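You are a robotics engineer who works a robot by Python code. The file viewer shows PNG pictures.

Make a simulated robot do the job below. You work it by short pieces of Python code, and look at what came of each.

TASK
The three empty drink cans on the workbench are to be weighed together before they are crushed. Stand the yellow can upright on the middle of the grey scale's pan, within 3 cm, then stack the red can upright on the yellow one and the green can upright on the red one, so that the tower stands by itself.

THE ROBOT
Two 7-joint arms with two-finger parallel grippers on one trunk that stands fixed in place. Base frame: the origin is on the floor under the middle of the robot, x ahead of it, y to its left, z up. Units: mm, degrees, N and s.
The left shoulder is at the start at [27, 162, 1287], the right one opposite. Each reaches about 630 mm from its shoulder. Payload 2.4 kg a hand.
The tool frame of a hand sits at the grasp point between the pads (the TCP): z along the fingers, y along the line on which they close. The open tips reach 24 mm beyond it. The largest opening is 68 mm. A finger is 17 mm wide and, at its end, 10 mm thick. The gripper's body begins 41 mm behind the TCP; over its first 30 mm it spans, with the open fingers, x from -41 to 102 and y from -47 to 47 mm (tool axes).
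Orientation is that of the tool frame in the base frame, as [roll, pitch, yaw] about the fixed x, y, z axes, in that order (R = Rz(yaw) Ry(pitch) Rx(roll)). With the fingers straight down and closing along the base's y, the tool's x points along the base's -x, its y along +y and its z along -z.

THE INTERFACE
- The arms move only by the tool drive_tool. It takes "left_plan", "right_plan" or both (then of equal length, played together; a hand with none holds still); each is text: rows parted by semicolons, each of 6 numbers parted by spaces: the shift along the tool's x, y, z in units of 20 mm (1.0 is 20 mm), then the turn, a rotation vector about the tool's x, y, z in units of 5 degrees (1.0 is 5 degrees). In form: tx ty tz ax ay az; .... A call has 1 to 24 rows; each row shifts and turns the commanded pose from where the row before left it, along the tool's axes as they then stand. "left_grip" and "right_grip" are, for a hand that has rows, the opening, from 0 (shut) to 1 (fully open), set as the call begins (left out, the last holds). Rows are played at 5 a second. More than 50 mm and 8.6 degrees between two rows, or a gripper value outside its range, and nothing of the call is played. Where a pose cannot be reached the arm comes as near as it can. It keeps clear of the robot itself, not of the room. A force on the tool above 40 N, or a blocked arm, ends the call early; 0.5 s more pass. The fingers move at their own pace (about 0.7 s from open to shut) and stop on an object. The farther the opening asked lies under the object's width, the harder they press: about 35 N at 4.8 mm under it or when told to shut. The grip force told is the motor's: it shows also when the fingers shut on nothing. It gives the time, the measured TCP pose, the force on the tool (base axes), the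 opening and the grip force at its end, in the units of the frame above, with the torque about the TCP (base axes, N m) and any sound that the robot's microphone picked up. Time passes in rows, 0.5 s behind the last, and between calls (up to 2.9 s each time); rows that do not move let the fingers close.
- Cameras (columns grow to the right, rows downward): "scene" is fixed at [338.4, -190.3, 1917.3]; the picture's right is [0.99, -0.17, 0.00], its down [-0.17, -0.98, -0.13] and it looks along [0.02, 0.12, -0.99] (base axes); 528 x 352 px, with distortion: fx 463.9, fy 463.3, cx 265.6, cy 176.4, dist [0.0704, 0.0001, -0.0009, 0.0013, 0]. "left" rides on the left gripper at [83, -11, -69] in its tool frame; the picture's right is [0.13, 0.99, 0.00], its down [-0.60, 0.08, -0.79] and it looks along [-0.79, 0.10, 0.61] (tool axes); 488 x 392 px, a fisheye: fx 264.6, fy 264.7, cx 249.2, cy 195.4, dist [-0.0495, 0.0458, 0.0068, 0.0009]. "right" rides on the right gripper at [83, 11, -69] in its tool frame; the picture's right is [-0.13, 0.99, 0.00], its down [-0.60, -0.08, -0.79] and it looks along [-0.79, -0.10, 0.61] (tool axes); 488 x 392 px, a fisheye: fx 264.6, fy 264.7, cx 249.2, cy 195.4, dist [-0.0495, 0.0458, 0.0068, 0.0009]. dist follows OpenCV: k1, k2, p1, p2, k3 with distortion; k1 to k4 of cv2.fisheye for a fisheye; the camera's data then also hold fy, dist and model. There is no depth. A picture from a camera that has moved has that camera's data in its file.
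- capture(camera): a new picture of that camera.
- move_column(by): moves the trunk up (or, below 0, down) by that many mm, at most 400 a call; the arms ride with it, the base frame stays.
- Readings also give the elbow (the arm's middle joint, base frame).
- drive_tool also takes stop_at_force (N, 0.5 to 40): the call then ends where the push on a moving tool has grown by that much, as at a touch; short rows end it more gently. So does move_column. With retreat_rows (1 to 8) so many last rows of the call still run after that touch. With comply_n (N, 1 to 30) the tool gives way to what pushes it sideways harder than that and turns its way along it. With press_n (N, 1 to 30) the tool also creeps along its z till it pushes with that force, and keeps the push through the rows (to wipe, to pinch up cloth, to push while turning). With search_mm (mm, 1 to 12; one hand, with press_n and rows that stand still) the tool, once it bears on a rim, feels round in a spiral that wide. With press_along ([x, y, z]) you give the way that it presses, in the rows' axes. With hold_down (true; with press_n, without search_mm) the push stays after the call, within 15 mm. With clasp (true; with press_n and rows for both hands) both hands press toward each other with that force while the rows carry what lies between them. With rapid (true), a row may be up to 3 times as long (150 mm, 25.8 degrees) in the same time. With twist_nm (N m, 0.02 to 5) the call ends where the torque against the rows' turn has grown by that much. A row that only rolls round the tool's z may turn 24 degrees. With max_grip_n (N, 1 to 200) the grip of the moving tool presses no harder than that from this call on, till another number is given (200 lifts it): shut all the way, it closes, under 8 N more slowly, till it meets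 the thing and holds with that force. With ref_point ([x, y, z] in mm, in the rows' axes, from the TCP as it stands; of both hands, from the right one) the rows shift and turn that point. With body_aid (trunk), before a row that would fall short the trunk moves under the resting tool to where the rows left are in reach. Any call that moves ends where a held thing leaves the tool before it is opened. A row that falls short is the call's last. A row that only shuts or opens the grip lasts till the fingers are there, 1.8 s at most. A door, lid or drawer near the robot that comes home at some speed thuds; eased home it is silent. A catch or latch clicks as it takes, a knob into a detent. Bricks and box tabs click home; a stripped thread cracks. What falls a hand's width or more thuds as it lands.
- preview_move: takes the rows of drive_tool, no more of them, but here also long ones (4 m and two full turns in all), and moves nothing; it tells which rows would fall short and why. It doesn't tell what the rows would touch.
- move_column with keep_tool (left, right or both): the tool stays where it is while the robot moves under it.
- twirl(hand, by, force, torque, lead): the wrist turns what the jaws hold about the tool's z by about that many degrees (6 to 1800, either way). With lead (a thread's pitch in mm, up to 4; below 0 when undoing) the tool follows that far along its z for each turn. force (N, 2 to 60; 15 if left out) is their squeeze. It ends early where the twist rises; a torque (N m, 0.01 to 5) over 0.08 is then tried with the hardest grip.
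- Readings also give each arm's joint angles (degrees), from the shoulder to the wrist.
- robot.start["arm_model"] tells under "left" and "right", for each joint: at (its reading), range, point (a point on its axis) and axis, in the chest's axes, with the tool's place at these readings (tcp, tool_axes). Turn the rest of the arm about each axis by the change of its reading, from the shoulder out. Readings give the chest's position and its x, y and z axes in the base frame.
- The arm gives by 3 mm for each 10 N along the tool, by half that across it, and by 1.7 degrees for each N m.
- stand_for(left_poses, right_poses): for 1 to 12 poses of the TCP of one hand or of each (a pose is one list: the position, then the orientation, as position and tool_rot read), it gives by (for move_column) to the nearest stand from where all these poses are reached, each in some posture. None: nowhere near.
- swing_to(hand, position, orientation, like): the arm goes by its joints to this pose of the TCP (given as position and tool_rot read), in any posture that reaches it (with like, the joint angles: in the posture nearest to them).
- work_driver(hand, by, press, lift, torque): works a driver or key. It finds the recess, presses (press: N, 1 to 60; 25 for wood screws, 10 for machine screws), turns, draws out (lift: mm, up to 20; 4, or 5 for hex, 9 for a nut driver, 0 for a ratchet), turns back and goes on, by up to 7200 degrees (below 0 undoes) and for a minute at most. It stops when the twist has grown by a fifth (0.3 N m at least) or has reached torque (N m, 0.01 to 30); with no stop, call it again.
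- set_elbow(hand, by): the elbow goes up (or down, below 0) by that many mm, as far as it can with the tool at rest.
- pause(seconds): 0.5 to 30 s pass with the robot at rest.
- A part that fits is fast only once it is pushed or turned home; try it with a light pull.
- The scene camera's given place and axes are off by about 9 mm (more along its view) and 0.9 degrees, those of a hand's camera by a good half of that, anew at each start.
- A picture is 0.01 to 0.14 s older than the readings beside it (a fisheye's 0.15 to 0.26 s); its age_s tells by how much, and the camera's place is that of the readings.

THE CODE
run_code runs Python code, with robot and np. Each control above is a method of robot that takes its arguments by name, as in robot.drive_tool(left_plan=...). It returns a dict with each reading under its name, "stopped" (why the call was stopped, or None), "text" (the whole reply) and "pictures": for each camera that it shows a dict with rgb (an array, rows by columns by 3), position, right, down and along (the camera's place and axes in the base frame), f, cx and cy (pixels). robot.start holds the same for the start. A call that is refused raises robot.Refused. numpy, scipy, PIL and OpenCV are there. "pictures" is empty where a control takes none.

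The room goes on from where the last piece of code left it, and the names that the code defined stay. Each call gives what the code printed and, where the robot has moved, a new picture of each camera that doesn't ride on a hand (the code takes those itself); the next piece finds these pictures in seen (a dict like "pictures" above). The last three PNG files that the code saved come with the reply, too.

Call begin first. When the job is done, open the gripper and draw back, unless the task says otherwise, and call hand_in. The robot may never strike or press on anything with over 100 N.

Request:
begin()

```text
The code runs in /workdir/runs/start0.
clock: 0.0
left_position: [327.9, -9.0, 1258.0]
left_tool_rot: [179.8, -0.1, -180.0]
left_contact_force: [-0.7, -0.7, 0.1]
left_ft_torque: [0.02, 0.0, 0.0]
left_opening: 67.8
left_grip_force: 0.0
left_joint angles: [98.8, 11.2, -66.0, 88.5, 96.8, -115.3, 80.3]
left_elbow: [262.6, 185.1, 1328.1]
right_position: [223.4, -240.7, 1300.6]
right_tool_rot: [-179.9, 0.0, 179.9]
right_contact_force: [0.2, -0.2, 0.6]
right_ft_torque: [0.02, 0.0, -0.02]
right_opening: 68.0
right_grip_force: 0.0
right_joint angles: [144.7, 72.8, -100.7, 120.6, 125.6, -115.4, 54.5]
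right_elbow: [90.3, -386.9, 1359.2]
trunk travel left (down, up): [-500.0, 350.0]
chest position: [11.5, -1.3, 1287.5]
chest axes: [[0.9994, 0.0001, -0.0337], [0.0, 1.0, 0.0017], [0.0337, -0.0017, 0.9994]]
at 0 s; pictures: scene
```

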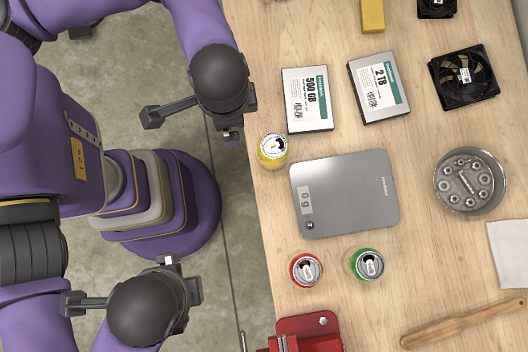

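```python
import cv2, json
from PIL import Image
print(robot.start.keys())
for k,v in robot.start.items():
    if k not in('pictures','text'): print(k, v)
def save(p,name,s=2,crop=None):
    im=p['rgb'] if isinstance(p,dict) else p
    if crop: im=im[crop[1]:crop[3],crop[0]:crop[2]]
    Image.fromarray(cv2.resize(im,None,fx=s,fy=s,interpolation=cv2.INTER_CUBIC)).save(name)
r=robot.capture(camera='scene'); ps=r['pictures']['scene']
print({k:v for k,v in ps.items() if k!='rgb'})
save(ps,'scene.png',3)
pl=robot.capture(camera='left')['pictures']['left']; save(pl,'left.png')
pr=robot.capture(camera='right')['pictures']['right']; save(pr,'right.png')
print({k:v for k,v in pl.items() if k!='rgb'})
print({k:v for k,v in pr.items() if k!='rgb'})
```

```text
dict_keys(['stopped', 'text', 'clock', 'left_position', 'left_tool_rot', 'left_contact_force', 'left_ft_torque', 'left_opening', 'left_grip_force', 'left_joint angles', 'left_elbow', 'right_position', 'right_tool_rot', 'right_contact_force', 'right_ft_torque', 'right_opening', 'right_grip_force', 'right_joint angles', 'right_elbow', 'trunk travel left (down, up)', 'chest position', 'chest axes', 'pictures', 'arm_model'])
stopped None
clock 0.0
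left_position [327.9, -9.0, 1258.0]
left_tool_rot [179.8, -0.1, -180.0]
left_contact_force [-0.7, -0.7, 0.1]
left_ft_torque [0.02, 0.0, 0.0]
left_opening 67.8
left_grip_force 0.0
left_joint angles [98.8, 11.2, -66.0, 88.5, 96.8, -115.3, 80.3]
left_elbow [262.6, 185.1, 1328.1]
right_position [223.4, -240.7, 1300.6]
right_tool_rot [-179.9, 0.0, 179.9]
right_contact_force [0.2, -0.2, 0.6]
right_ft_torque [0.02, 0.0, -0.02]
right_opening 68.0
right_grip_force 0.0
right_joint angles [144.7, 72.8, -100.7, 120.6, 125.6, -115.4, 54.5]
right_elbow [90.3, -386.9, 1359.2]
trunk travel left (down, up) [-500.0, 350.0]
chest position [11.5, -1.3, 1287.5]
chest axes [[0.9994, 0.0001, -0.0337], [0.0, 1.0, 0.0017], [0.0337, -0.0017, 0.9994]]
arm_model {'left': {'at': [98.82, 11.21, -66.05, 88.52, 96.85, -115.28, 80.31], 'range': [[-66.0, 170.0], [-23.0, 147.0], [-147.0, 147.0], [2.0, 144.0], [-164.0, 164.0], [-115.0, 115.0], [-172.0, 172.0]], 'point': [[14.9, 103.3, 0.0], [14.9, 164.5, -0.1], [84.5, 178.4, 11.0], [249.6, 187.6, 48.0], [284.5, 130.4, 82.5], [305.0, -3.3, 147.7], [307.1, -3.4, 92.7]], 'axis': [[-0.0001, -1.0, 0.0017], [-0.1573, 0.0017, 0.9876], [-0.9687, -0.1947, -0.1539], [0.2217, -0.3998, -0.8894], [-0.1366, 0.8904, -0.4343], [-0.985, -0.1685, -0.0357], [-0.0366, 0.0021, 0.9993]], 'slides': [False, False, False, False, False, False, False], 'tcp': [311.1, -3.7, -18.2], 'tool_axes': [[-0.9993, -0.0001, -0.0366], [-0.0001, 1.0, -0.0021], [0.0366, -0.0021, -0.9993]]}, 'right': {'at': [144.67, 72.83, -100.65, 120.63, 125.58, -115.36, 54.54], 'range': [[-66.0, 170.0], [-23.0, 147.0], [-147.0, 147.0], [2.0, 144.0], [-164.0, 164.0], [-115.0, 115.0], [-172.0, 172.0]], 'point': [[14.9, -98.9, 0.4], [14.9, -160.0, 0.5], [27.1, -228.5, 18.0], [73.6, -380.8, 76.0], [122.6, -346.4, 121.8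], [198.9, -235.7, 188.6], [200.9, -235.8, 133.7]], 'axis': [[-0.0001, -1.0, 0.0017], [0.8181, -0.001, -0.575], [0.1697, -0.955, 0.2432], [-0.7025, 0.0559, 0.7095], [0.5083, 0.7372, 0.4452], [0.8139, -0.5802, 0.0315], [0.0366, -0.0028, -0.9993]], 'slides': [False, False, False, False, False, False, False], 'tcp': [205.0, -236.1, 22.7], 'tool_axes': [[-0.9993, 0.0001, -0.0366], [0.0002, 1.0, -0.0028], [0.0366, -0.0028, -0.9993]]}}
{'position': array([ 338.4, -190.3, 1917.3]), 'right': array([ 0.9858, -0.1678,  0.    ]), 'down': array([-0.1664, -0.978 , -0.1257]), 'along': array([ 0.0211,  0.1239, -0.9921]), 'f': 463.9, 'cx': 265.6, 'cy': 176.4, 'fy': 463.3, 'dist': array([ 0.0704,  0.0001, -0.0009,  0.0013,  0.    ]), 'model': 'radial', 'age_s': 0.032}
{'position': array([ 243.1,  -18.4, 1325.5]), 'right': array([-1.312e-01,  9.914e-01,  9.000e-04]), 'down': array([0.6047, 0.0793, 0.7925]), 'along': array([ 0.7856,  0.1045, -0.6099]), 'f': 264.6, 'cx': 249.2, 'cy': 195.4, 'fy': 264.7, 'dist': array([-0.0495,  0.0458,  0.0068,  0.0009]), 'model': 'fisheye', 'age_s': 0.168}
{'position': array([ 140.4, -231.1, 1370.7]), 'right': array([1.308e-01, 9.914e-01, 8.000e-04]), 'down': array([ 0.6045, -0.0804,  0.7925]), 'along': array([ 0.7858, -0.1031, -0.6098]), 'f': 264.6, 'cx': 249.2, 'cy': 195.4, 'fy': 264.7, 'dist': array([-0.0495,  0.0458,  0.0068,  0.0009]), 'model': 'fisheye', 'age_s': 0.191}
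at 0 s; pictures: scene.png, left.png, right.png
```

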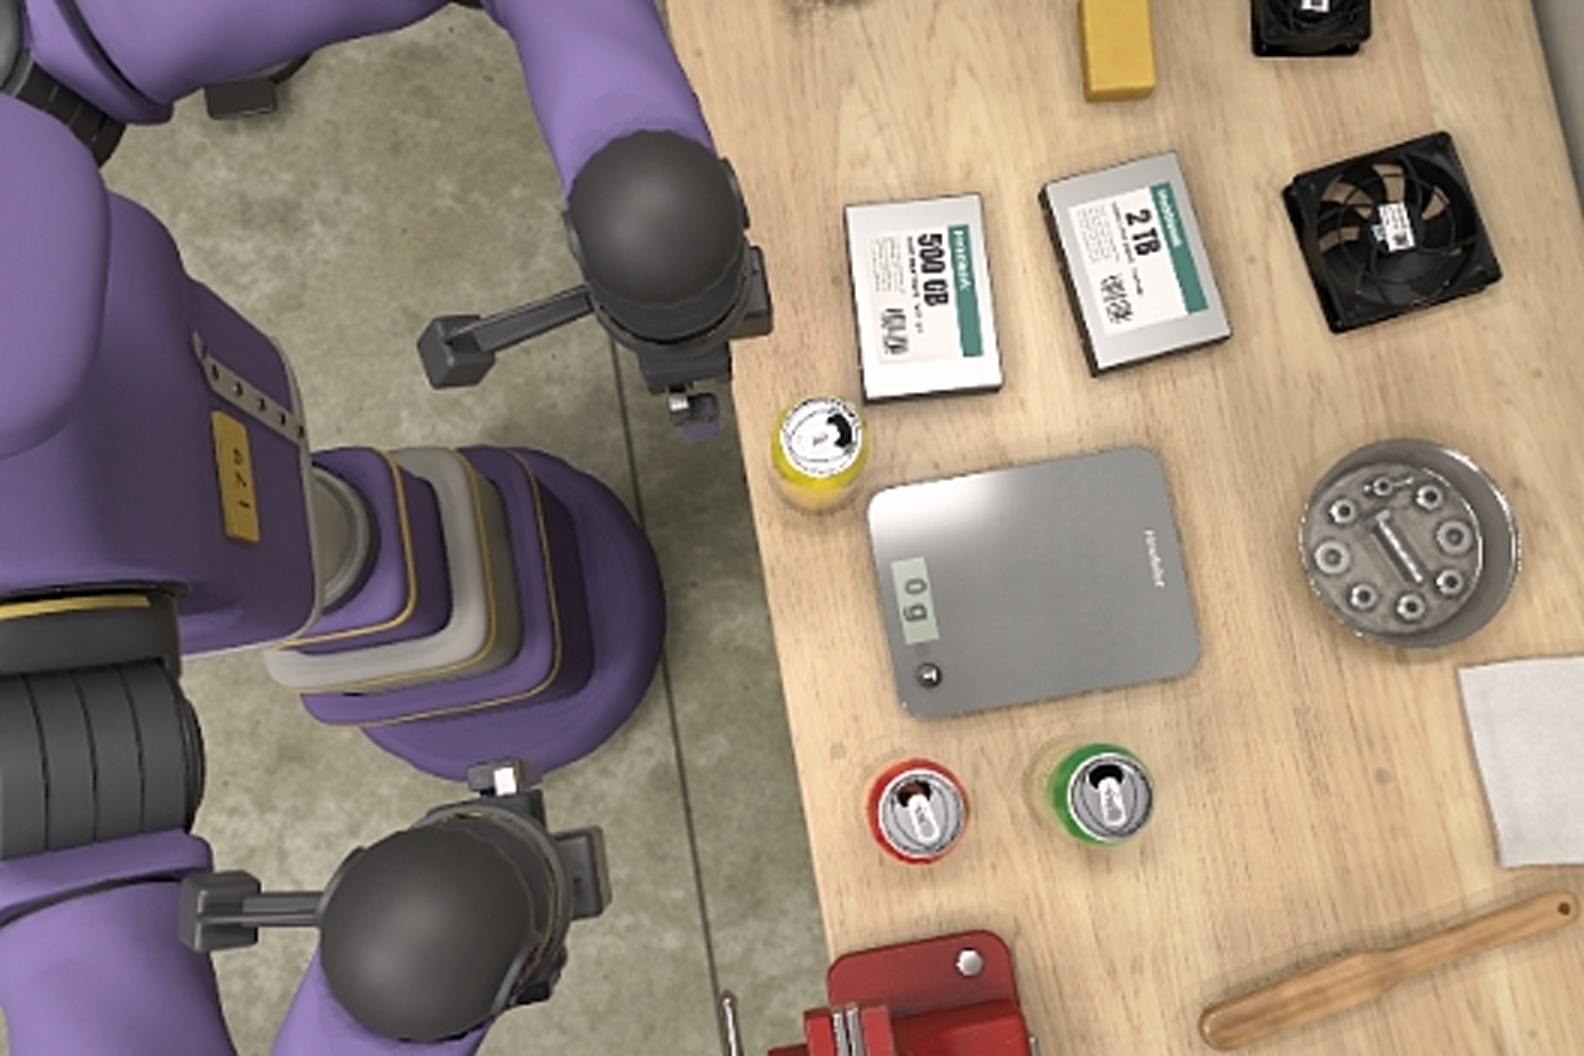

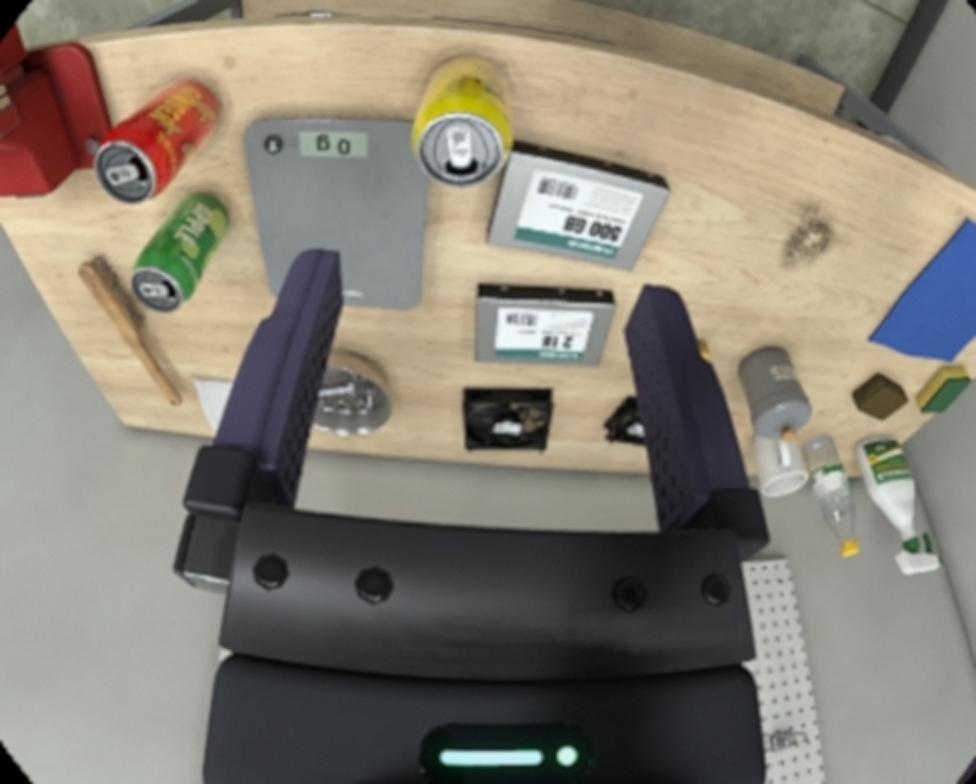

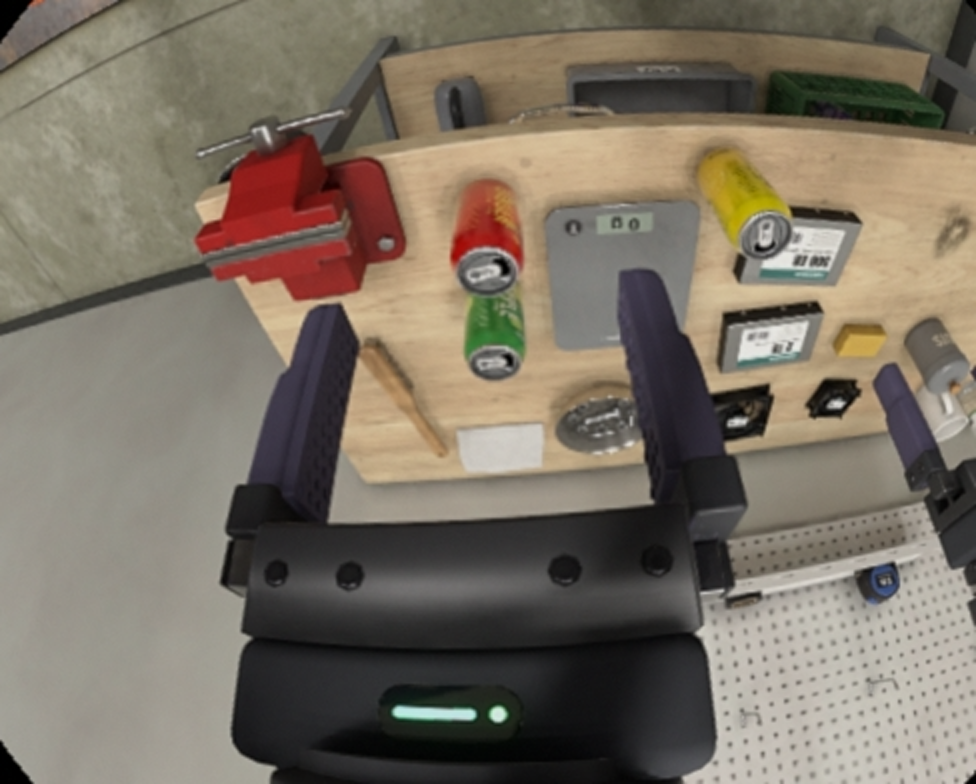

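```python
from scipy.spatial.transform import Rotation as Rot
from scipy.optimize import least_squares
def KD(p):
    return np.array([[p['f'],0,p['cx']],[0,p['fy'],p['cy']],[0,0,1.]]), np.array(p['dist'],float)
def Rc(p):
    M=np.array([p['right'],p['down'],p['along']]).T
    U,_,V=np.linalg.svd(M); return U@V
def ray(p,uv):
    K,D=KD(p); pt=np.array(uv,float).reshape(-1,1,2)
    if p['model']=='fisheye': n=cv2.fisheye.undistortPoints(pt,K,D)
    else: n=cv2.undistortPoints(pt,K,D)
    n=n.reshape(-1,2); d=np.c_[n,np.ones(len(n))]@Rc(p).T
    d/=np.linalg.norm(d,axis=1)[:,None]
    return d[0] if np.ndim(uv)==1 else d
def proj(p,X):
    K,D=KD(p); X=np.array(X,float); one=X.ndim==1
    Y=(X.reshape(-1,3)-p['position'])@Rc(p)
    if p['model']=='fisheye':
        r=np.hypot(Y[:,0],Y[:,1]); th=np.arctan2(r,Y[:,2])
        td=th*(1+D[0]*th**2+D[1]*th**4+D[2]*th**6+D[3]*th**8)
        uv=np.c_[K[0,0]*td*Y[:,0]/np.maximum(r,1e-9)+K[0,2],K[1,1]*td*Y[:,1]/np.maximum(r,1e-9)+K[1,2]]
    else:
        uv=cv2.projectPoints(Y.reshape(-1,1,3),np.zeros(3),np.zeros(3),K,D)[0].reshape(-1,2)
    return uv[0] if one else uv
def uz(uv,s,o=(0,0)): return (np.array(uv,float)+.5)/s-.5+np.array(o)
def tri(obs):
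    A=np.zeros((3,3));b=np.zeros(3)
    for p,uv in obs:
        d=ray(p,uv);M=np.eye(3)-np.outer(d,d);A+=M;b+=M@p['position']
    X=np.linalg.solve(A,b)
    return X,[np.round(proj(p,X)-uv,1) for p,uv in obs]
def onz(p,uv,z):
    d=ray(p,uv); return p['position']+d*(z-p['position'][2])/d[2]
np.set_printoptions(precision=1,suppress=True)
for n,a,b,c in [('Y',(823,436),(462,150),(766,235)),('R',(918,817),(124,173),(487,271)),('G',(1110,797),(158,290),(494,361)),
  ('T btn',(929,676),(273,144),(573,227)),('disp',(915,600),(333,144),(624,222)),('ssd1 corner',(846,207),(668,184),(861,212)),('bolt',(968,961),(92,146),(386,243))]:
    o=[(ps,uz(a,3)),(pl,uz(b,2)),(pr,uz(c,2))]
    print(n,tri(o),tri(o[1:])[0])
```

```text
Y (array([ 390.4,  -26.2, 1027.8]), [array([3.8, 2. ]), array([-3.9, -0.2]), array([ 5.8, -3. ])]) [ 406.3  -23.6 1006.8]
R (array([ 405.8, -270.5, 1033.5]), [array([ 2.8, -0.2]), array([-4.2,  1.1]), array([ 3.1, -4. ])]) [ 417.  -276.5 1021.2]
G (array([ 524.4, -280.1, 1029.3]), [array([2., 1.]), array([-2.7,  0.8]), array([ 3.1, -2.5])]) [ 540.3 -288.2 1016. ]
T btn (array([ 437.6, -188. ,  936.5]), [array([2.7, 1.1]), array([-3.7,  0.9]), array([ 4.3, -3.4])]) [ 453.1 -193.5  915. ]
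disp (array([ 438.2, -135. ,  933.7]), [array([3. , 1.7]), array([-3.5,  0.4]), array([ 4.8, -3. ])]) [ 455.6 -138.6  909.1]
ssd1 corner (array([442.8, 159.8, 917.6]), [array([3.8, 2.7]), array([-0.3, -2.2]), array([ 3.9, -0.4])]) [464.4 175.5 885.8]
bolt (array([ 427.8, -377.9,  939.5]), [array([ 2.2, -0.2]), array([-3.4,  1.7]), array([ 2.4, -3.9])]) [ 438.7 -387.2  924.9]
at 0 s; pictures: none, as the robot has not moved
```

```python
save(ps,'scene.png',7,(240,120,420,300))
save(pl,'left.png',5,(30,10,280,170))
save(pr,'right.png',5,(200,55,420,200))
for z in (900,915):
    print([onz(ps,uz(u,3),z) for u in [(865,490),(1160,445),(1205,675),(905,722),(1033,583)]])
def Rtool(pitch,yaw=0,up=True):
    # pitch: fingers below horizontal; yaw: heading of the fingers; up: camera on top
    z=np.array([np.cos(np.radians(pitch))*np.cos(np.radians(yaw)),np.cos(np.radians(pitch))*np.sin(np.radians(yaw)),-np.sin(np.radians(pitch))])
    y=np.array([-np.sin(np.radians(yaw)),np.cos(np.radians(yaw)),0.])
    if up: y=-y
    return np.array([np.cross(y,z),y,z]).T
def rpy(R): return [float(a) for a in Rot.from_matrix(R).as_euler('xyz',degrees=True)]
def Rof(e): return Rot.from_euler('xyz',e,degrees=True).as_matrix()
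print(Rtool(90,0,False),rpy(Rtool(90,0,False)),Rtool(0,0,True))
for pitch in (90,60,30,0):
  for up in (False,True):
    for P in ([535,-135,1020],[535,-135,1250],[535,-285,1000],[410,-275,1000],[400,-25,1000]):
        try:
            r=robot.stand_for(right_poses=[P+rpy(Rtool(pitch,0,up))]); print(pitch,up,P,r['text'][:150])
        except Exception as e: print(pitch,up,P,e)
```

```text
[array([414., -42., 900.]), array([634.2, -45.6, 900. ]), array([ 632. , -216.7,  900. ]), array([ 412.9, -214.2,  900. ]), array([ 523.1, -130.6,  900. ])]
[array([412.9, -44.2, 915. ]), array([629.8, -47.7, 915. ]), array([ 627.7, -216.3,  915. ]), array([ 411.8, -213.9,  915. ]), array([ 520.3, -131.4,  915. ])]
[[-1. -0.  0.]
 [ 0.  1.  0.]
 [-0.  0. -1.]] [180.0, 0.0, 180.0] [[ 0.  0.  1.]
 [ 0. -1.  0.]
 [ 1. -0. -0.]]
90 False [535, -135, 1020] by: None
90 False [535, -135, 1250] by: None
90 False [535, -285, 1000] by: None
90 False [410, -275, 1000] by: -200.0
90 False [400, -25, 1000] by: 0.0
90 True [535, -135, 1020] by: None
90 True [535, -135, 1250] by: None
90 True [535, -285, 1000] by: None
90 True [410, -275, 1000] by: -200.0
90 True [400, -25, 1000] by: 0.0
60 False [535, -135, 1020] by: -200.0
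60 False [535, -135, 1250] by: 100.0
60 False [535, -285, 1000] by: -200.0
60 False [410, -275, 1000] by: 0.0
60 False [400, -25, 1000] by: 0.0
60 True [535, -135, 1020] by: -200.0
60 True [535, -135, 1250] by: 100.0
60 True [535, -285, 1000] by: -200.0
60 True [410, -275, 1000] by: 0.0
60 True [400, -25, 1000] by: 0.0
30 False [535, -135, 1020] by: -100.0
30 False [535, -135, 1250] by: 0.0
30 False [535, -285, 1000] by: -200.0
30 False [410, -275, 1000] by: 0.0
30 False [400, -25, 1000] by: 0.0
30 True [535, -135, 1020] by: -100.0
30 True [535, -135, 1250] by: 0.0
30 True [535, -285, 1000] by: -200.0
30 True [410, -275, 1000] by: 0.0
30 True [400, -25, 1000] by: 0.0
solution.py:74: UserWarning: Gimbal lock detected. Setting third angle to zero since it is not possible to uniquely determine all angles.
0 False [535, -135, 1020] by: -100.0
0 False [535, -135, 1250] by: 0.0
0 False [535, -285, 1000] by: -200.0
0 False [410, -275, 1000] by: -100.0
0 False [400, -25, 1000] by: -100.0
0 True [535, -135, 1020] by: -100.0
0 True [535, -135, 1250] by: 0.0
0 True [535, -285, 1000] by: -200.0
0 True [410, -275, 1000] by: -100.0
0 True [400, -25, 1000] by: -100.0
at 0 s; pictures: scene, scene.png, left.png, right.png
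```

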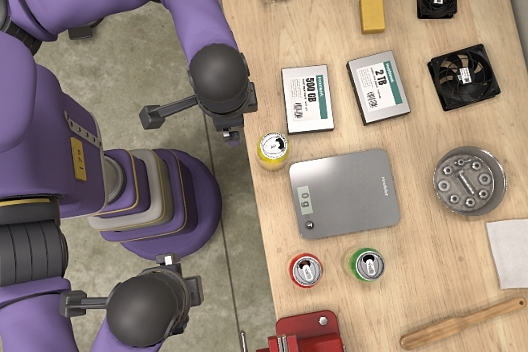

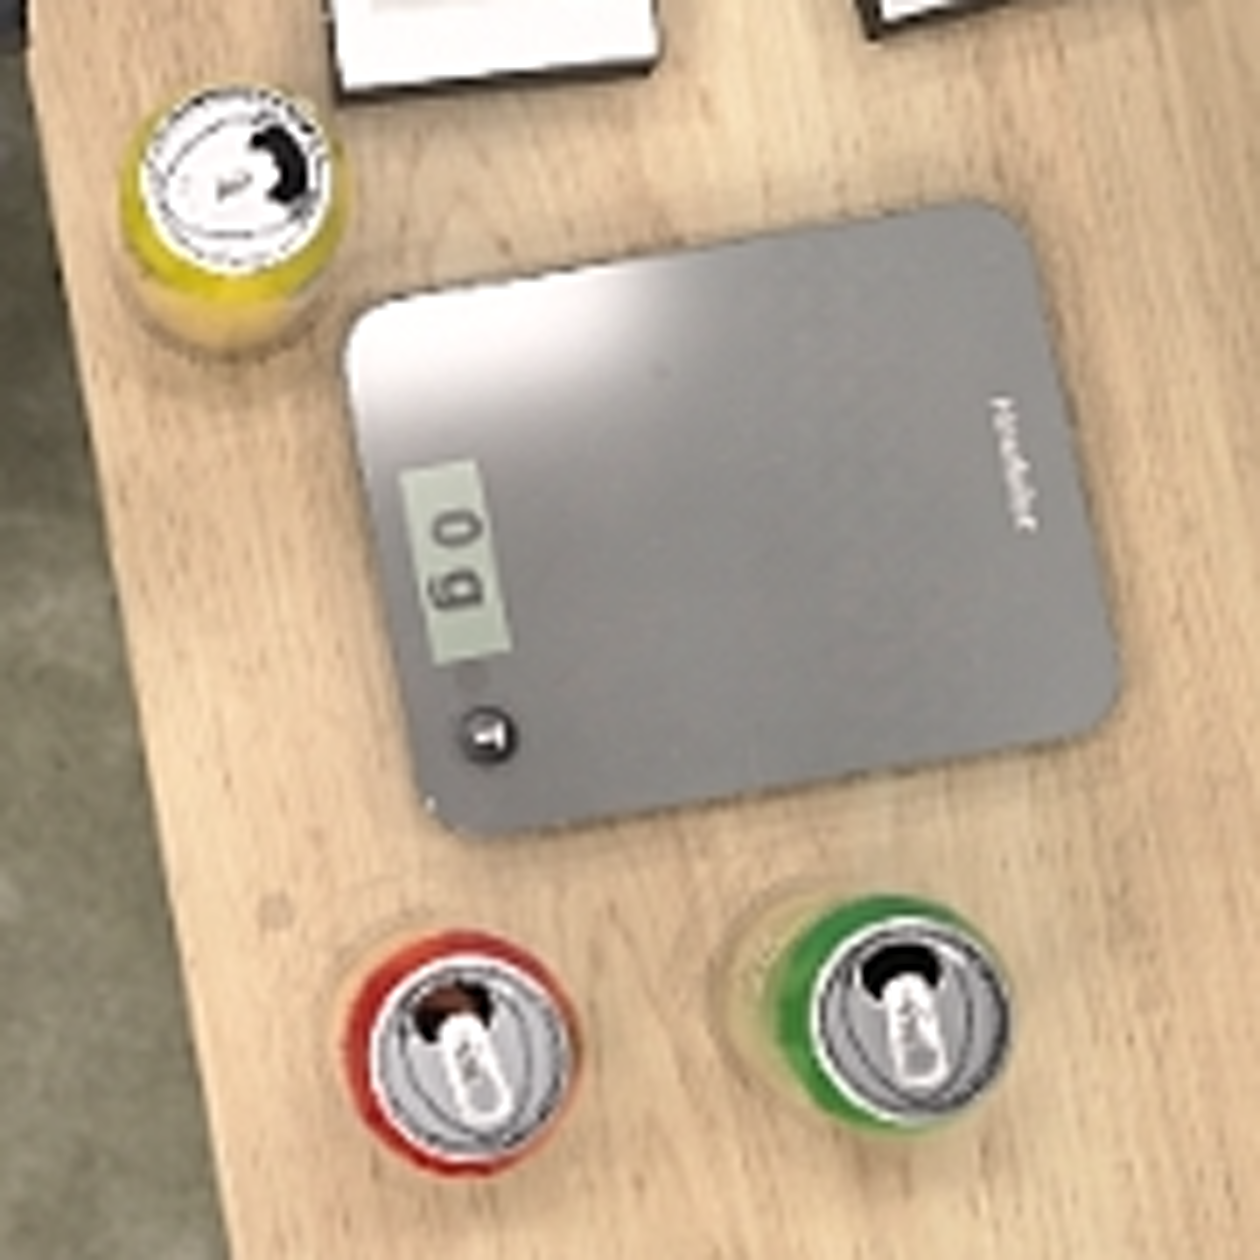

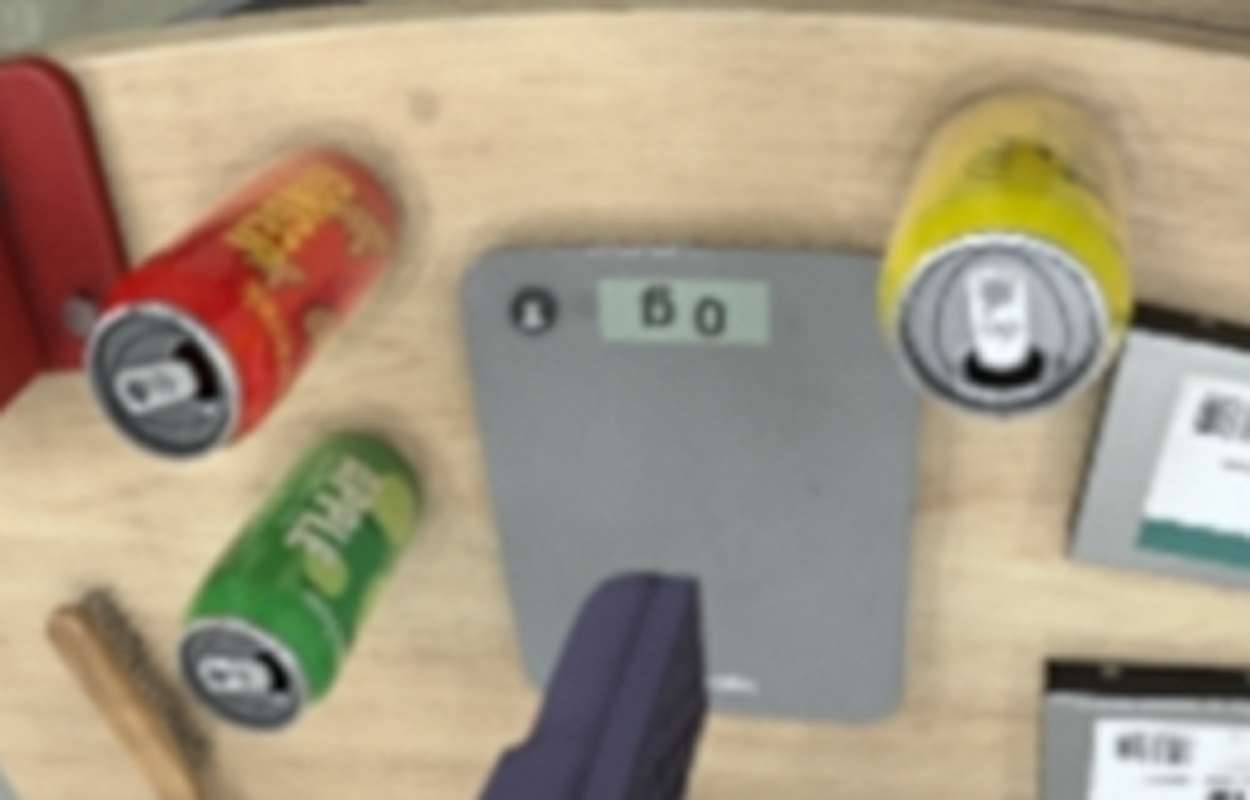

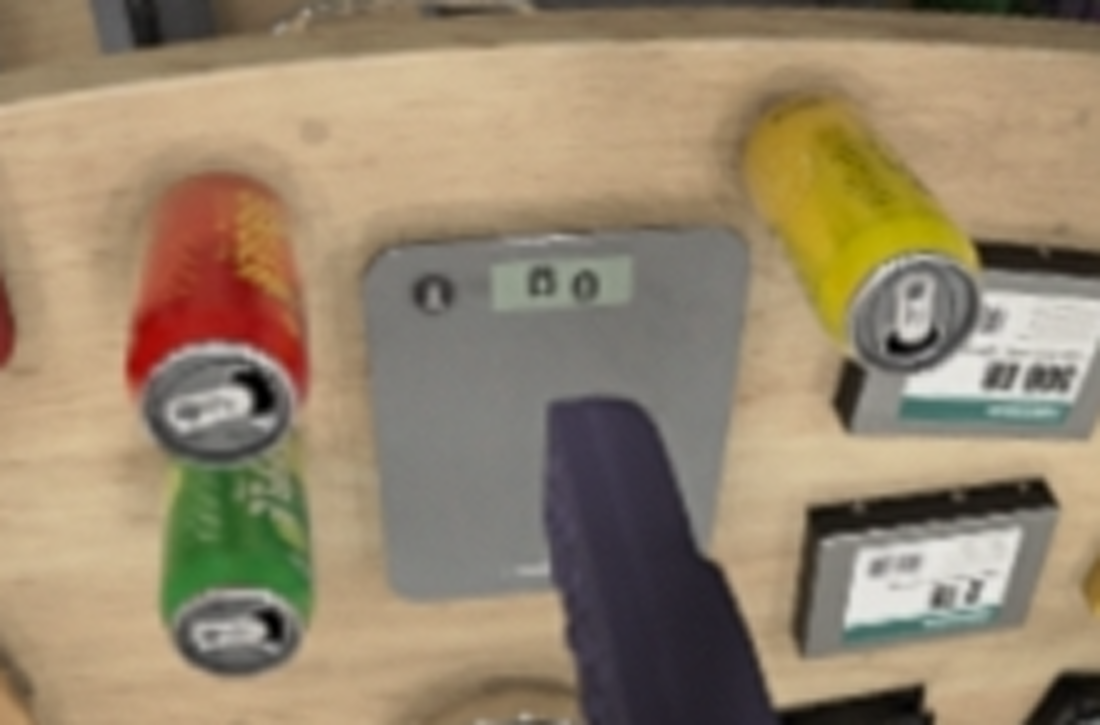

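```python
import warnings; warnings.filterwarnings('ignore')
np.set_printoptions(precision=2,suppress=True)
r=robot.capture(camera='right'); print(r['text']); print(r.keys())
print({k:v for k,v in r['pictures']['right'].items() if k!='rgb'})
r=robot.pause(seconds=0.5); print(r['text'])
r=robot.capture(camera='right');print({k:v for k,v in r['pictures']['right'].items() if k!='rgb'})
import inspect
print([m for m in dir(robot) if not m.startswith('_')])
```

```text
taken
dict_keys(['stopped', 'text', 'taken', 'pictures'])
{'position': array([ 140.4, -231.1, 1370.7]), 'right': array([0.13, 0.99, 0.  ]), 'down': array([ 0.6 , -0.08,  0.79]), 'along': array([ 0.79, -0.1 , -0.61]), 'f': 264.6, 'cx': 249.2, 'cy': 195.4, 'fy': 264.7, 'dist': array([-0.05,  0.05,  0.01,  0.  ]), 'model': 'fisheye', 'age_s': 0.191}
clock: 0.5
left_position: [327.8, -9.0, 1258.1]
left_tool_rot: [179.7, -0.1, -180.0]
left_contact_force: [0.4, -0.1, -1.0]
left_mean force: [0.06, -0.03, 0.02]
left_ft_torque: [0.0, -0.03, 0.04]
left_opening: 67.8
left_grip_force: 0.1
left_joint angles: [98.8, 11.2, -66.1, 88.5, 96.9, -115.4, 80.3]
left_elbow: [262.6, 185.1, 1328.1]
right_position: [223.2, -240.8, 1300.9]
right_tool_rot: [180.0, 0.0, 179.9]
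right_contact_force: [0.0, 0.4, 0.0]
right_mean force: [0.14, 0.22, 0.09]
right_ft_torque: [0.01, -0.01, -0.02]
right_opening: 68.0
right_grip_force: 0.0
right_joint angles: [144.7, 72.8, -100.6, 120.6, 125.7, -115.4, 54.5]
right_elbow: [90.3, -386.9, 1359.2]
trunk travel left (down, up): [-500.0, 350.0]
chest position: [11.5, -1.4, 1287.5]
chest axes: [[0.9994, 0.0001, -0.0337], [0.0, 1.0, 0.0018], [0.0337, -0.0018, 0.9994]]
{'position': array([ 140.3, -231.3, 1371.1]), 'right': array([0.13, 0.99, 0.  ]), 'down': array([ 0.61, -0.08,  0.79]), 'along': array([ 0.79, -0.1 , -0.61]), 'f': 264.6, 'cx': 249.2, 'cy': 195.4, 'fy': 264.7, 'dist': array([-0.05,  0.05,  0.01,  0.  ]), 'model': 'fisheye', 'age_s': 0.2}
['Refused', 'start']
at 1 s; pictures: scene
```

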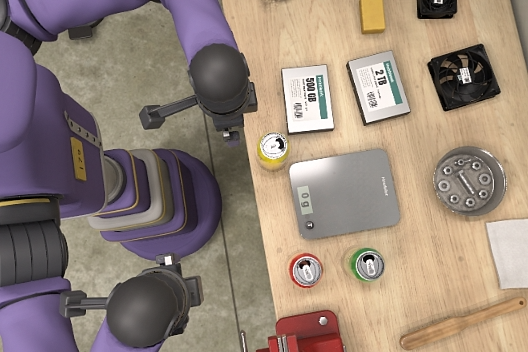

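```python
S={}
def upd(r):
    for k,v in r.items():
        if k not in('pictures','text'): S[k]=v
    return r
upd(robot.start); upd(robot.pause(seconds=0.5))
def pose(h): return np.array(S[h+'_position'],float),Rof(S[h+'_tool_rot'])
AM=robot.start['arm_model']
def fk(h,q,chest=None):
    m=AM[h]; R=np.eye(3); t=np.zeros(3); pts=[]
    for i in range(7):
        a=np.array(m['axis'][i]);a=a/np.linalg.norm(a);p=np.array(m['point'][i])
        pts.append(R@p+t)
        Ri=Rot.from_rotvec(a*np.radians(q[i]-m['at'][i])).as_matrix()
        t=R@(p-Ri@p)+t; R=R@Ri
    P=R@np.array(m['tcp'])+t; T=R@np.array(m['tool_axes']).T
    cp,cA=chest if chest else (np.array(S['chest position']),np.array(S['chest axes']).T)
    return cA@P+cp,cA@T,np.array(pts)@cA.T+cp
for h in('left','right'):
    print(fk(h,S[h+'_joint angles'])[:2],pose(h)[0])
def ik(h,P,R,q0,chest=None,w=0.02):
    rg=np.array(AM[h]['range'])
    def f(q):
        p,T,_=fk(h,q,chest)
        return np.r_[p-P,200*Rot.from_matrix(T@R.T).as_rotvec(),w*(q-q0)]
    s=least_squares(f,np.clip(q0,rg[:,0]+4,rg[:,1]-4),bounds=(rg[:,0]+3,rg[:,1]-3))
    return s.x,np.linalg.norm(s.fun[:6]),fk(h,s.x,chest)[2][3]
def rows_to(P0,R0,P1,R1,step=20,dstep=5,n=None):
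    rv=Rot.from_matrix(R0.T@R1).as_rotvec()
    if n is None: n=int(max(1,np.ceil(np.linalg.norm(P1-P0)/step),np.ceil(np.degrees(np.linalg.norm(rv))/dstep)))
    rows=[]
    for i in range(n):
        Ri=R0@Rot.from_rotvec(rv*i/n).as_matrix()
        rows.append(np.r_[Ri.T@(P1-P0)/n/20,np.degrees(rv)/n/5])
    return rows
def txt(rows): return '; '.join(' '.join('%.4f'%v for v in r) for r in rows)
def brief(h):
    print(h,'P',S[h+'_position'],'rot',S[h+'_tool_rot'],'F',S[h+'_contact_force'],'open',S[h+'_opening'],'gf',S[h+'_grip_force'],'q',S[h+'_joint angles'],'elb',S[h+'_elbow'],'stopped',S.get('stopped'))
def preview(h,P,R=None,**k):
    P0,R0=pose(h); R=R0 if R is None else R
    rows=rows_to(P0,R0,np.array(P,float),R,n=20)
    print(robot.preview_move(**{h+'_plan':txt(rows)})['text'])
def go(h,P,R=None,step=20,dstep=5,quiet=False,**k):
    P0,R0=pose(h); R=R0 if R is None else R
    rows=rows_to(P0,R0,np.array(P,float),R,step,dstep)
    for i in range(0,len(rows),24):
        r=upd(robot.drive_tool(**{h+'_plan':txt(rows[i:i+24])},**k))
        if r['stopped']: print('STOPPED',r['text']); break
    if not quiet: brief(h)
    return r
ch=(np.array([11.5,-1.4,1287.5-150]),np.array(S['chest axes']).T)
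rng=np.random.default_rng(0)
for name,P,pitch,yaw in [('Y',[400,-25,990],30,25),('Y',[400,-25,990],30,0),('R',[410,-275,990],30,0),('G',[535,-285,990],30,0),('s1',[525,-133,1010],30,0),('s1',[525,-133,1010],30,25),('s3',[525,-133,1240],30,0),('s3',[525,-133,1240],30,25)]:
    for q0 in ([40,30,-30,90,0,0,0],[40,30,-30,90,120,-30,0],[40,30,-30,90,-120,-30,0]):
        print(name,pitch,yaw,ik('right',np.array(P,float),Rtool(pitch,yaw),np.array(q0,float),ch))
```

```text
(array([ 321.61,   -4.71, 1258.91]), array([[-1.,  0.,  0.],
       [ 0.,  1.,  0.],
       [-0.,  0., -1.]])) [ 327.8   -9.  1258.1]
(array([ 216.89, -237.26, 1303.21]), array([[-1., -0.,  0.],
       [-0.,  1., -0.],
       [-0., -0., -1.]])) [ 223.2 -240.8 1300.9]
Y 30 25 (array([  78.3 ,   41.72,  -91.53,  124.  ,   18.79,  -60.84, -104.61]), np.float64(0.02160291669645035), array([ 216.88, -301.  , 1091.12]))
Y 30 25 (array([ 12.45, -20.  , -20.89, 123.68, 161.  ,  79.81,  -9.28]), np.float64(44.046762976770175), array([ 91.73, -70.74, 924.14]))
Y 30 25 (array([  53.82,   37.52,  -63.75,  123.97, -161.  ,   67.57,   53.63]), np.float64(0.29349941793073975), array([ 194.52, -288.41, 1021.05]))
Y 30 0 (array([ 75.57,  27.08, -89.43, 120.32,  14.15, -93.26, -89.7 ]), np.float64(0.01917209804626617), array([ 242.5 , -246.95, 1074.97]))
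Y 30 0 (array([ 13.68, -20.  , -23.13, 120.28, 149.19,  78.7 ,   8.57]), np.float64(0.022075951057493808), array([ 95.83, -69.85, 925.82]))
Y 30 0 (array([  85.03,   26.42,  -99.27,  120.29, -161.  ,   90.67,   99.  ]), np.float64(0.07734747587505979), array([ 250.1 , -244.64, 1106.82]))
R 30 0 (array([  45.43,   80.09,  -55.74,  120.87,   25.72,  -43.82, -114.99]), np.float64(0.03747132062145673), array([  80.23, -393.29, 1102.22]))
R 30 0 (array([ 114.68,   77.48, -144.  ,  117.38,  161.  ,   34.45,  115.77]), np.float64(40.951138825905), array([  96.26, -391.56, 1143.86]))
R 30 0 (array([  48.56,   80.43,  -59.24,  120.88,   25.39,  -43.54, -114.09]), np.float64(0.07226446541551731), array([  80.76, -393.51, 1104.58]))
G 30 0 (array([ 112.85,   45.43, -144.  ,   78.05,   21.29,  -15.31,  -75.82]), np.float64(0.06456656836836883), array([ 200.83, -320.97, 1182.01]))
G 30 0 (array([ 109.37,   46.17, -144.  ,   73.  ,  161.  ,    9.07,  142.87]), np.float64(22.440263484061024), array([ 201.25, -323.27, 1170.71]))
G 30 0 (array([  50.99,   45.79,  -36.88,   78.04, -140.68,   45.5 ,   21.44]), np.float64(0.017790969851154387), array([ 175.01, -321.85, 1036.91]))
s1 30 0 (array([  78.63,   38.77,  -81.35,   91.53,   26.43,  -58.11, -111.99]), np.float64(0.026767266194185145), array([ 224.75, -290.96, 1095.21]))
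s1 30 0 (array([ 43.09, -20.  ,  12.6 ,  90.07, 161.  ,  67.78, -11.5 ]), np.float64(11.798346103360224), array([195.44, -84.86, 984.06]))
s1 30 0 (array([  59.65,   32.09,  -52.45,   91.51, -161.  ,   65.15,   49.05]), np.float64(0.04095428362644194), array([ 215.97, -270.83, 1037.31]))
s1 30 25 (array([  62.32,   40.73,  -54.45,   86.  , -126.85,   43.93,   15.16]), np.float64(0.04043551819503241), array([ 203.94, -301.27, 1054.7 ]))
s1 30 25 (array([ 116.19,   33.37, -144.  ,   84.61,  161.  ,    7.14,  141.82]), np.float64(6.279296887214644), array([ 224.68, -280.07, 1204.28]))
s1 30 25 (array([  59.12,   38.78,  -48.8 ,   86.01, -128.22,   46.6 ,   12.28]), np.float64(0.015649206022256796), array([ 203.21, -295.79, 1044.65]))
s3 30 0 (array([ 101.87,   26.41,  -58.36,   72.79,   47.42,  -81.04, -142.82]), np.float64(0.036241339150036536), array([ 244.63, -247.76, 1190.28]))
s3 30 0 (array([ 85.68, -14.66,  14.39,  72.72, 161.  ,  93.36,  -8.9 ]), np.float64(0.02076298276798362), array([ 260.79, -107.05, 1138.01]))
s3 30 0 (array([  97.61,   23.57,  -49.7 ,   72.76, -138.72,   84.63,   33.47]), np.float64(0.02047070159080428), array([ 250.68, -238.7 , 1177.43]))
s3 30 25 (array([112.87,  35.84, -79.35,  66.37, -91.65,  58.39,   9.38]), np.float64(0.02039770262792346), array([ 219.54, -280.56, 1217.18]))
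s3 30 25 (array([ 143.2 ,   25.65, -142.41,   66.33,  149.11,  -31.66,  169.  ]), np.float64(0.0697192108809898), array([ 181.17, -250.49, 1298.48]))
s3 30 25 (array([  98.13,   29.79,  -48.85,   66.37, -112.04,   72.92,    6.04]), np.float64(0.02211140964100916), array([ 240.5 , -263.07, 1178.66]))
at 1 s; pictures: scene
```

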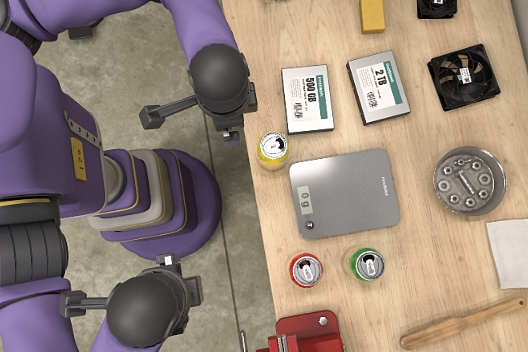

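```python
views=[]
def shot(h,name=None,s=2,keep=True):
    p=robot.capture(camera=h)['pictures'][h]
    p=dict(p); p['h']=h
    if h!='scene':
        p['P'],p['R']=pose(h); p['open']=S[h+'_opening']
    if keep: views.append(p)
    if name: save(p,name,s)
    return p
def camtool(p): return p['R'].T@(p['position']-p['P']), Rot.from_matrix(p['R'].T@Rc(p)).as_rotvec(degrees=True)
p=shot('left'); print(camtool(p)); p=shot('right'); print(camtool(p))
preview('left',[380,120,1240],Rtool(70,-20,False))
go('left',[380,120,1240],Rtool(70,-20,False))
upd(robot.pause(seconds=0.5)); brief('left')
p=shot('left','left.png'); print(camtool(p))
q,e,el=ik('right',np.array([420,-200,1260.]),Rtool(30,0),np.array([100,40,-70,100,30,-60,-110.])); print(q,e,el)
```

```text
(array([ 84.92,  -9.16, -67.48]), array([-42.77, -37.6 ,  76.18]))
(array([ 82.92,   9.36, -70.2 ]), array([-38.87, -44.12,  89.89]))
every row is in reach
left P [378.2, 122.3, 1239.1] rot [-179.8, 20.2, 160.2] F [0.4, 0.4, -0.8] open 67.8 gf 0.0 q [101.7, 47.0, -76.3, 108.4, 89.6, -92.5, 42.0] elb [204.8, 321.1, 1324.2] stopped None
left P [378.0, 122.8, 1238.7] rot [-179.8, 20.2, 160.2] F [-0.2, 0.8, 0.1] open 67.8 gf 0.1 q [101.6, 47.1, -76.3, 108.5, 89.6, -92.4, 42.0] elb [204.5, 321.3, 1323.4] stopped None
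(array([ 82.96,  -9.88, -69.17]), array([-42.86, -37.6 ,  76.31]))
[  93.32   67.38  -76.96  125.29   47.01  -70.14 -116.81] 0.00567931837794862 [ 142.67 -371.26 1295.43]
at 4 s; pictures: scene, left.png
```

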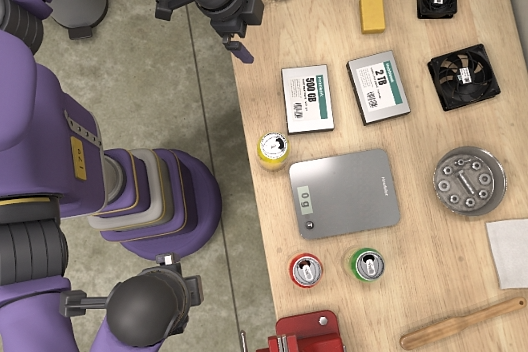

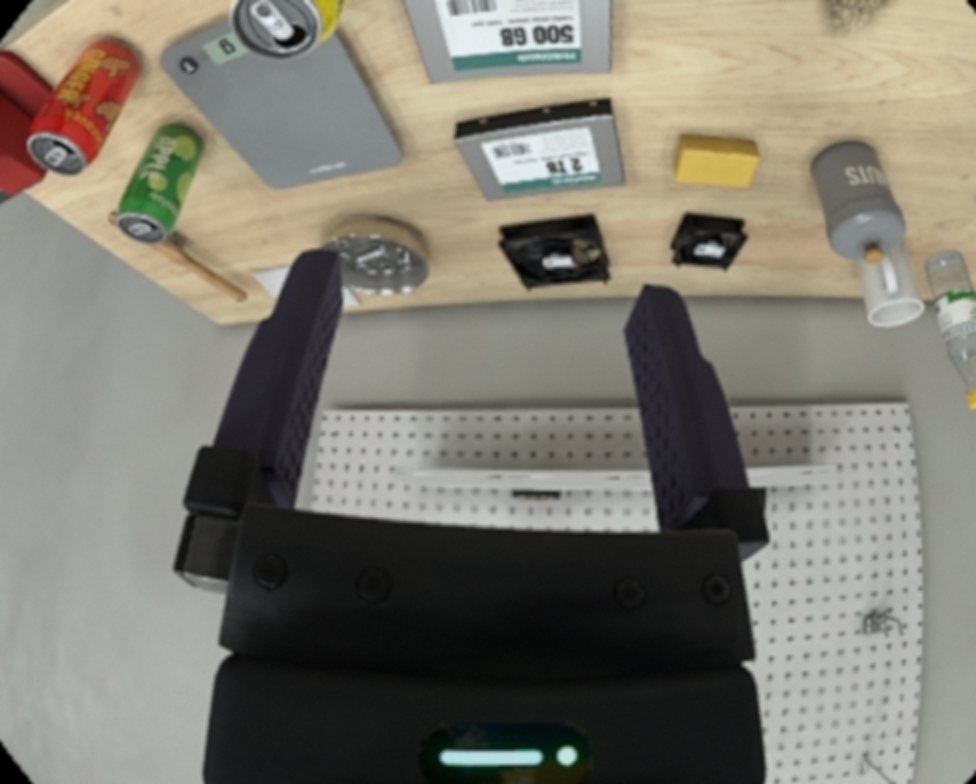

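```python
r=upd(robot.swing_to(hand='right',position=[420,-200,1260],orientation=rpy(Rtool(30,0)),like=[float(a) for a in q]))
print(r['text'])
upd(robot.pause(seconds=1)); brief('right')
p=shot('right','right.png'); print(camtool(p))
```

```text
clock: 7.2
left_position: [378.4, 122.4, 1238.7]
left_tool_rot: [-179.8, 20.2, 160.2]
left_contact_force: [1.0, -0.2, 0.5]
left_ft_torque: [0.04, 0.0, 0.01]
left_opening: 67.8
left_grip_force: 0.0
left_joint angles: [104.4, 47.1, -78.2, 108.1, 91.2, -92.0, 41.9]
left_elbow: [205.8, 320.2, 1327.6]
right_position: [422.0, -201.1, 1261.6]
right_tool_rot: [179.6, -59.9, 0.4]
right_contact_force: [0.2, 0.4, 1.8]
right_ft_torque: [-0.03, 0.07, 0.04]
right_opening: 68.0
right_grip_force: 0.1
right_joint angles: [97.4, 67.6, -79.4, 126.0, 48.6, -70.8, -116.5]
right_elbow: [143.4, -372.0, 1295.2]
trunk travel left (down, up): [-500.0, 350.0]
chest position: [14.1, -1.3, 1281.3]
chest axes: [[0.9994, 0.0, -0.0358], [0.0, 1.0, 0.0005], [0.0358, -0.0005, 0.9994]]
right P [421.2, -200.8, 1259.1] rot [179.7, -59.8, 0.3] F [0.7, 0.7, -0.7] open 68.0 gf 0.1 q [96.3, 67.4, -77.8, 126.0, 48.9, -71.4, -116.9] elb [142.9, -375.7, 1294.1] stopped None
(array([ 83.54,  12.17, -69.11]), array([-38.83, -44.42,  89.73]))
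at 8 s; pictures: scene, right.png
```

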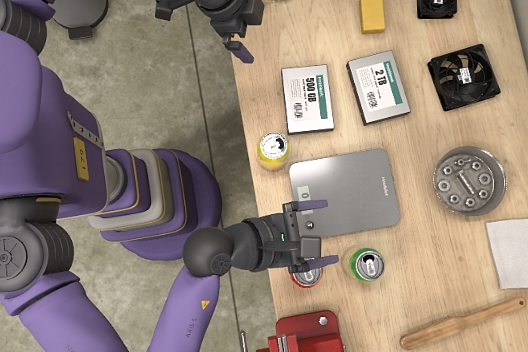

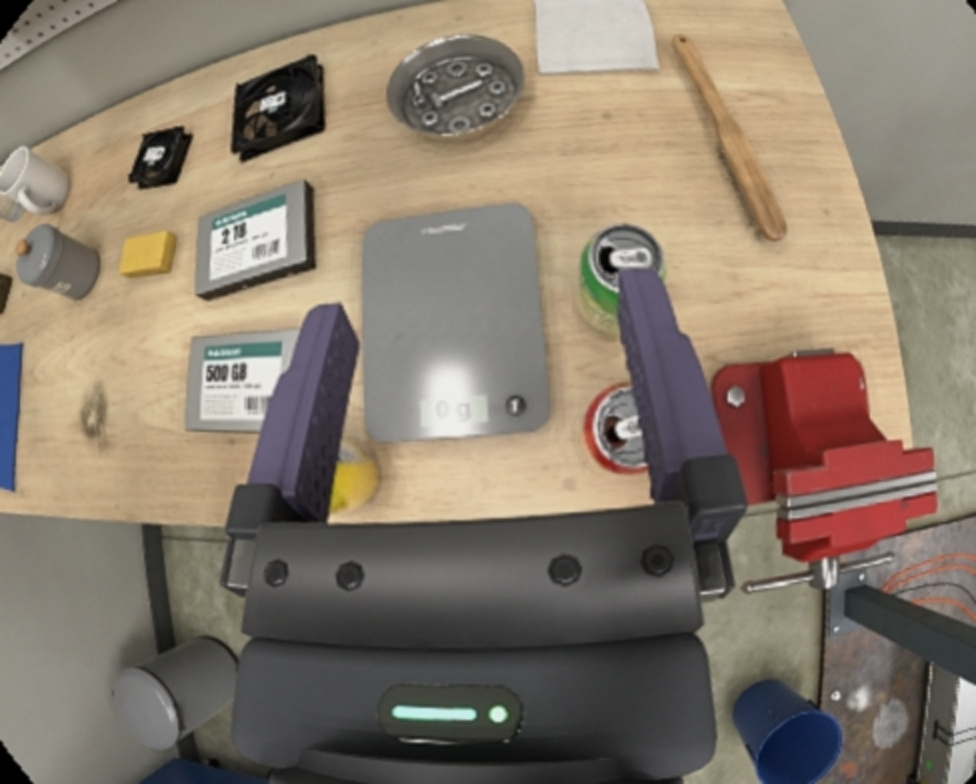

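```python
r=upd(robot.move_column(by=-150,keep_tool='both')); print(r['text'])
upd(robot.pause(seconds=1))
p=shot('right'); print(camtool(p)); p=shot('left','left.png'); print(camtool(p))
for P,R in [([400,-100,1200],Rtool(25,20)),([400,-270,1200],Rtool(25,-15)),([500,-270,1170],Rtool(40,-5)),([520,-130,1150],Rtool(35,15))]:
    preview('right',P,R)
```

```text
clock: 10.9
left_position: [378.8, 122.6, 1239.1]
left_tool_rot: [-179.8, 20.2, 160.1]
left_contact_force: [0.0, 0.3, -0.4]
left_ft_torque: [0.0, 0.04, -0.01]
left_opening: 67.8
left_grip_force: 0.0
left_joint angles: [127.6, 33.9, -70.4, 80.4, 102.1, -112.7, 33.6]
left_elbow: [217.5, 273.6, 1248.4]
right_position: [421.2, -200.4, 1259.4]
right_tool_rot: [179.7, -59.8, 0.3]
right_contact_force: [0.1, 0.2, 0.5]
right_ft_torque: [-0.03, -0.01, 0.03]
right_opening: 68.0
right_grip_force: 0.0
right_joint angles: [120.5, 55.1, -66.3, 106.2, 70.1, -89.8, -133.1]
right_elbow: [181.0, -344.1, 1205.6]
trunk travel left (down, up): [-342.0, 508.0]
chest position: [27.4, -1.6, 1128.5]
chest axes: [[0.9954, 0.0001, -0.0955], [0.0, 1.0, 0.0005], [0.0955, -0.0005, 0.9954]]
(array([ 83.64,  12.06, -69.19]), array([-38.91, -44.31,  89.75]))
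(array([ 83.5 ,  -9.74, -70.01]), array([-42.85, -37.59,  76.31]))
every row is in reach
every row is in reach
every row is in reach
every row is in reach
at 12 s; pictures: scene, left.png
```

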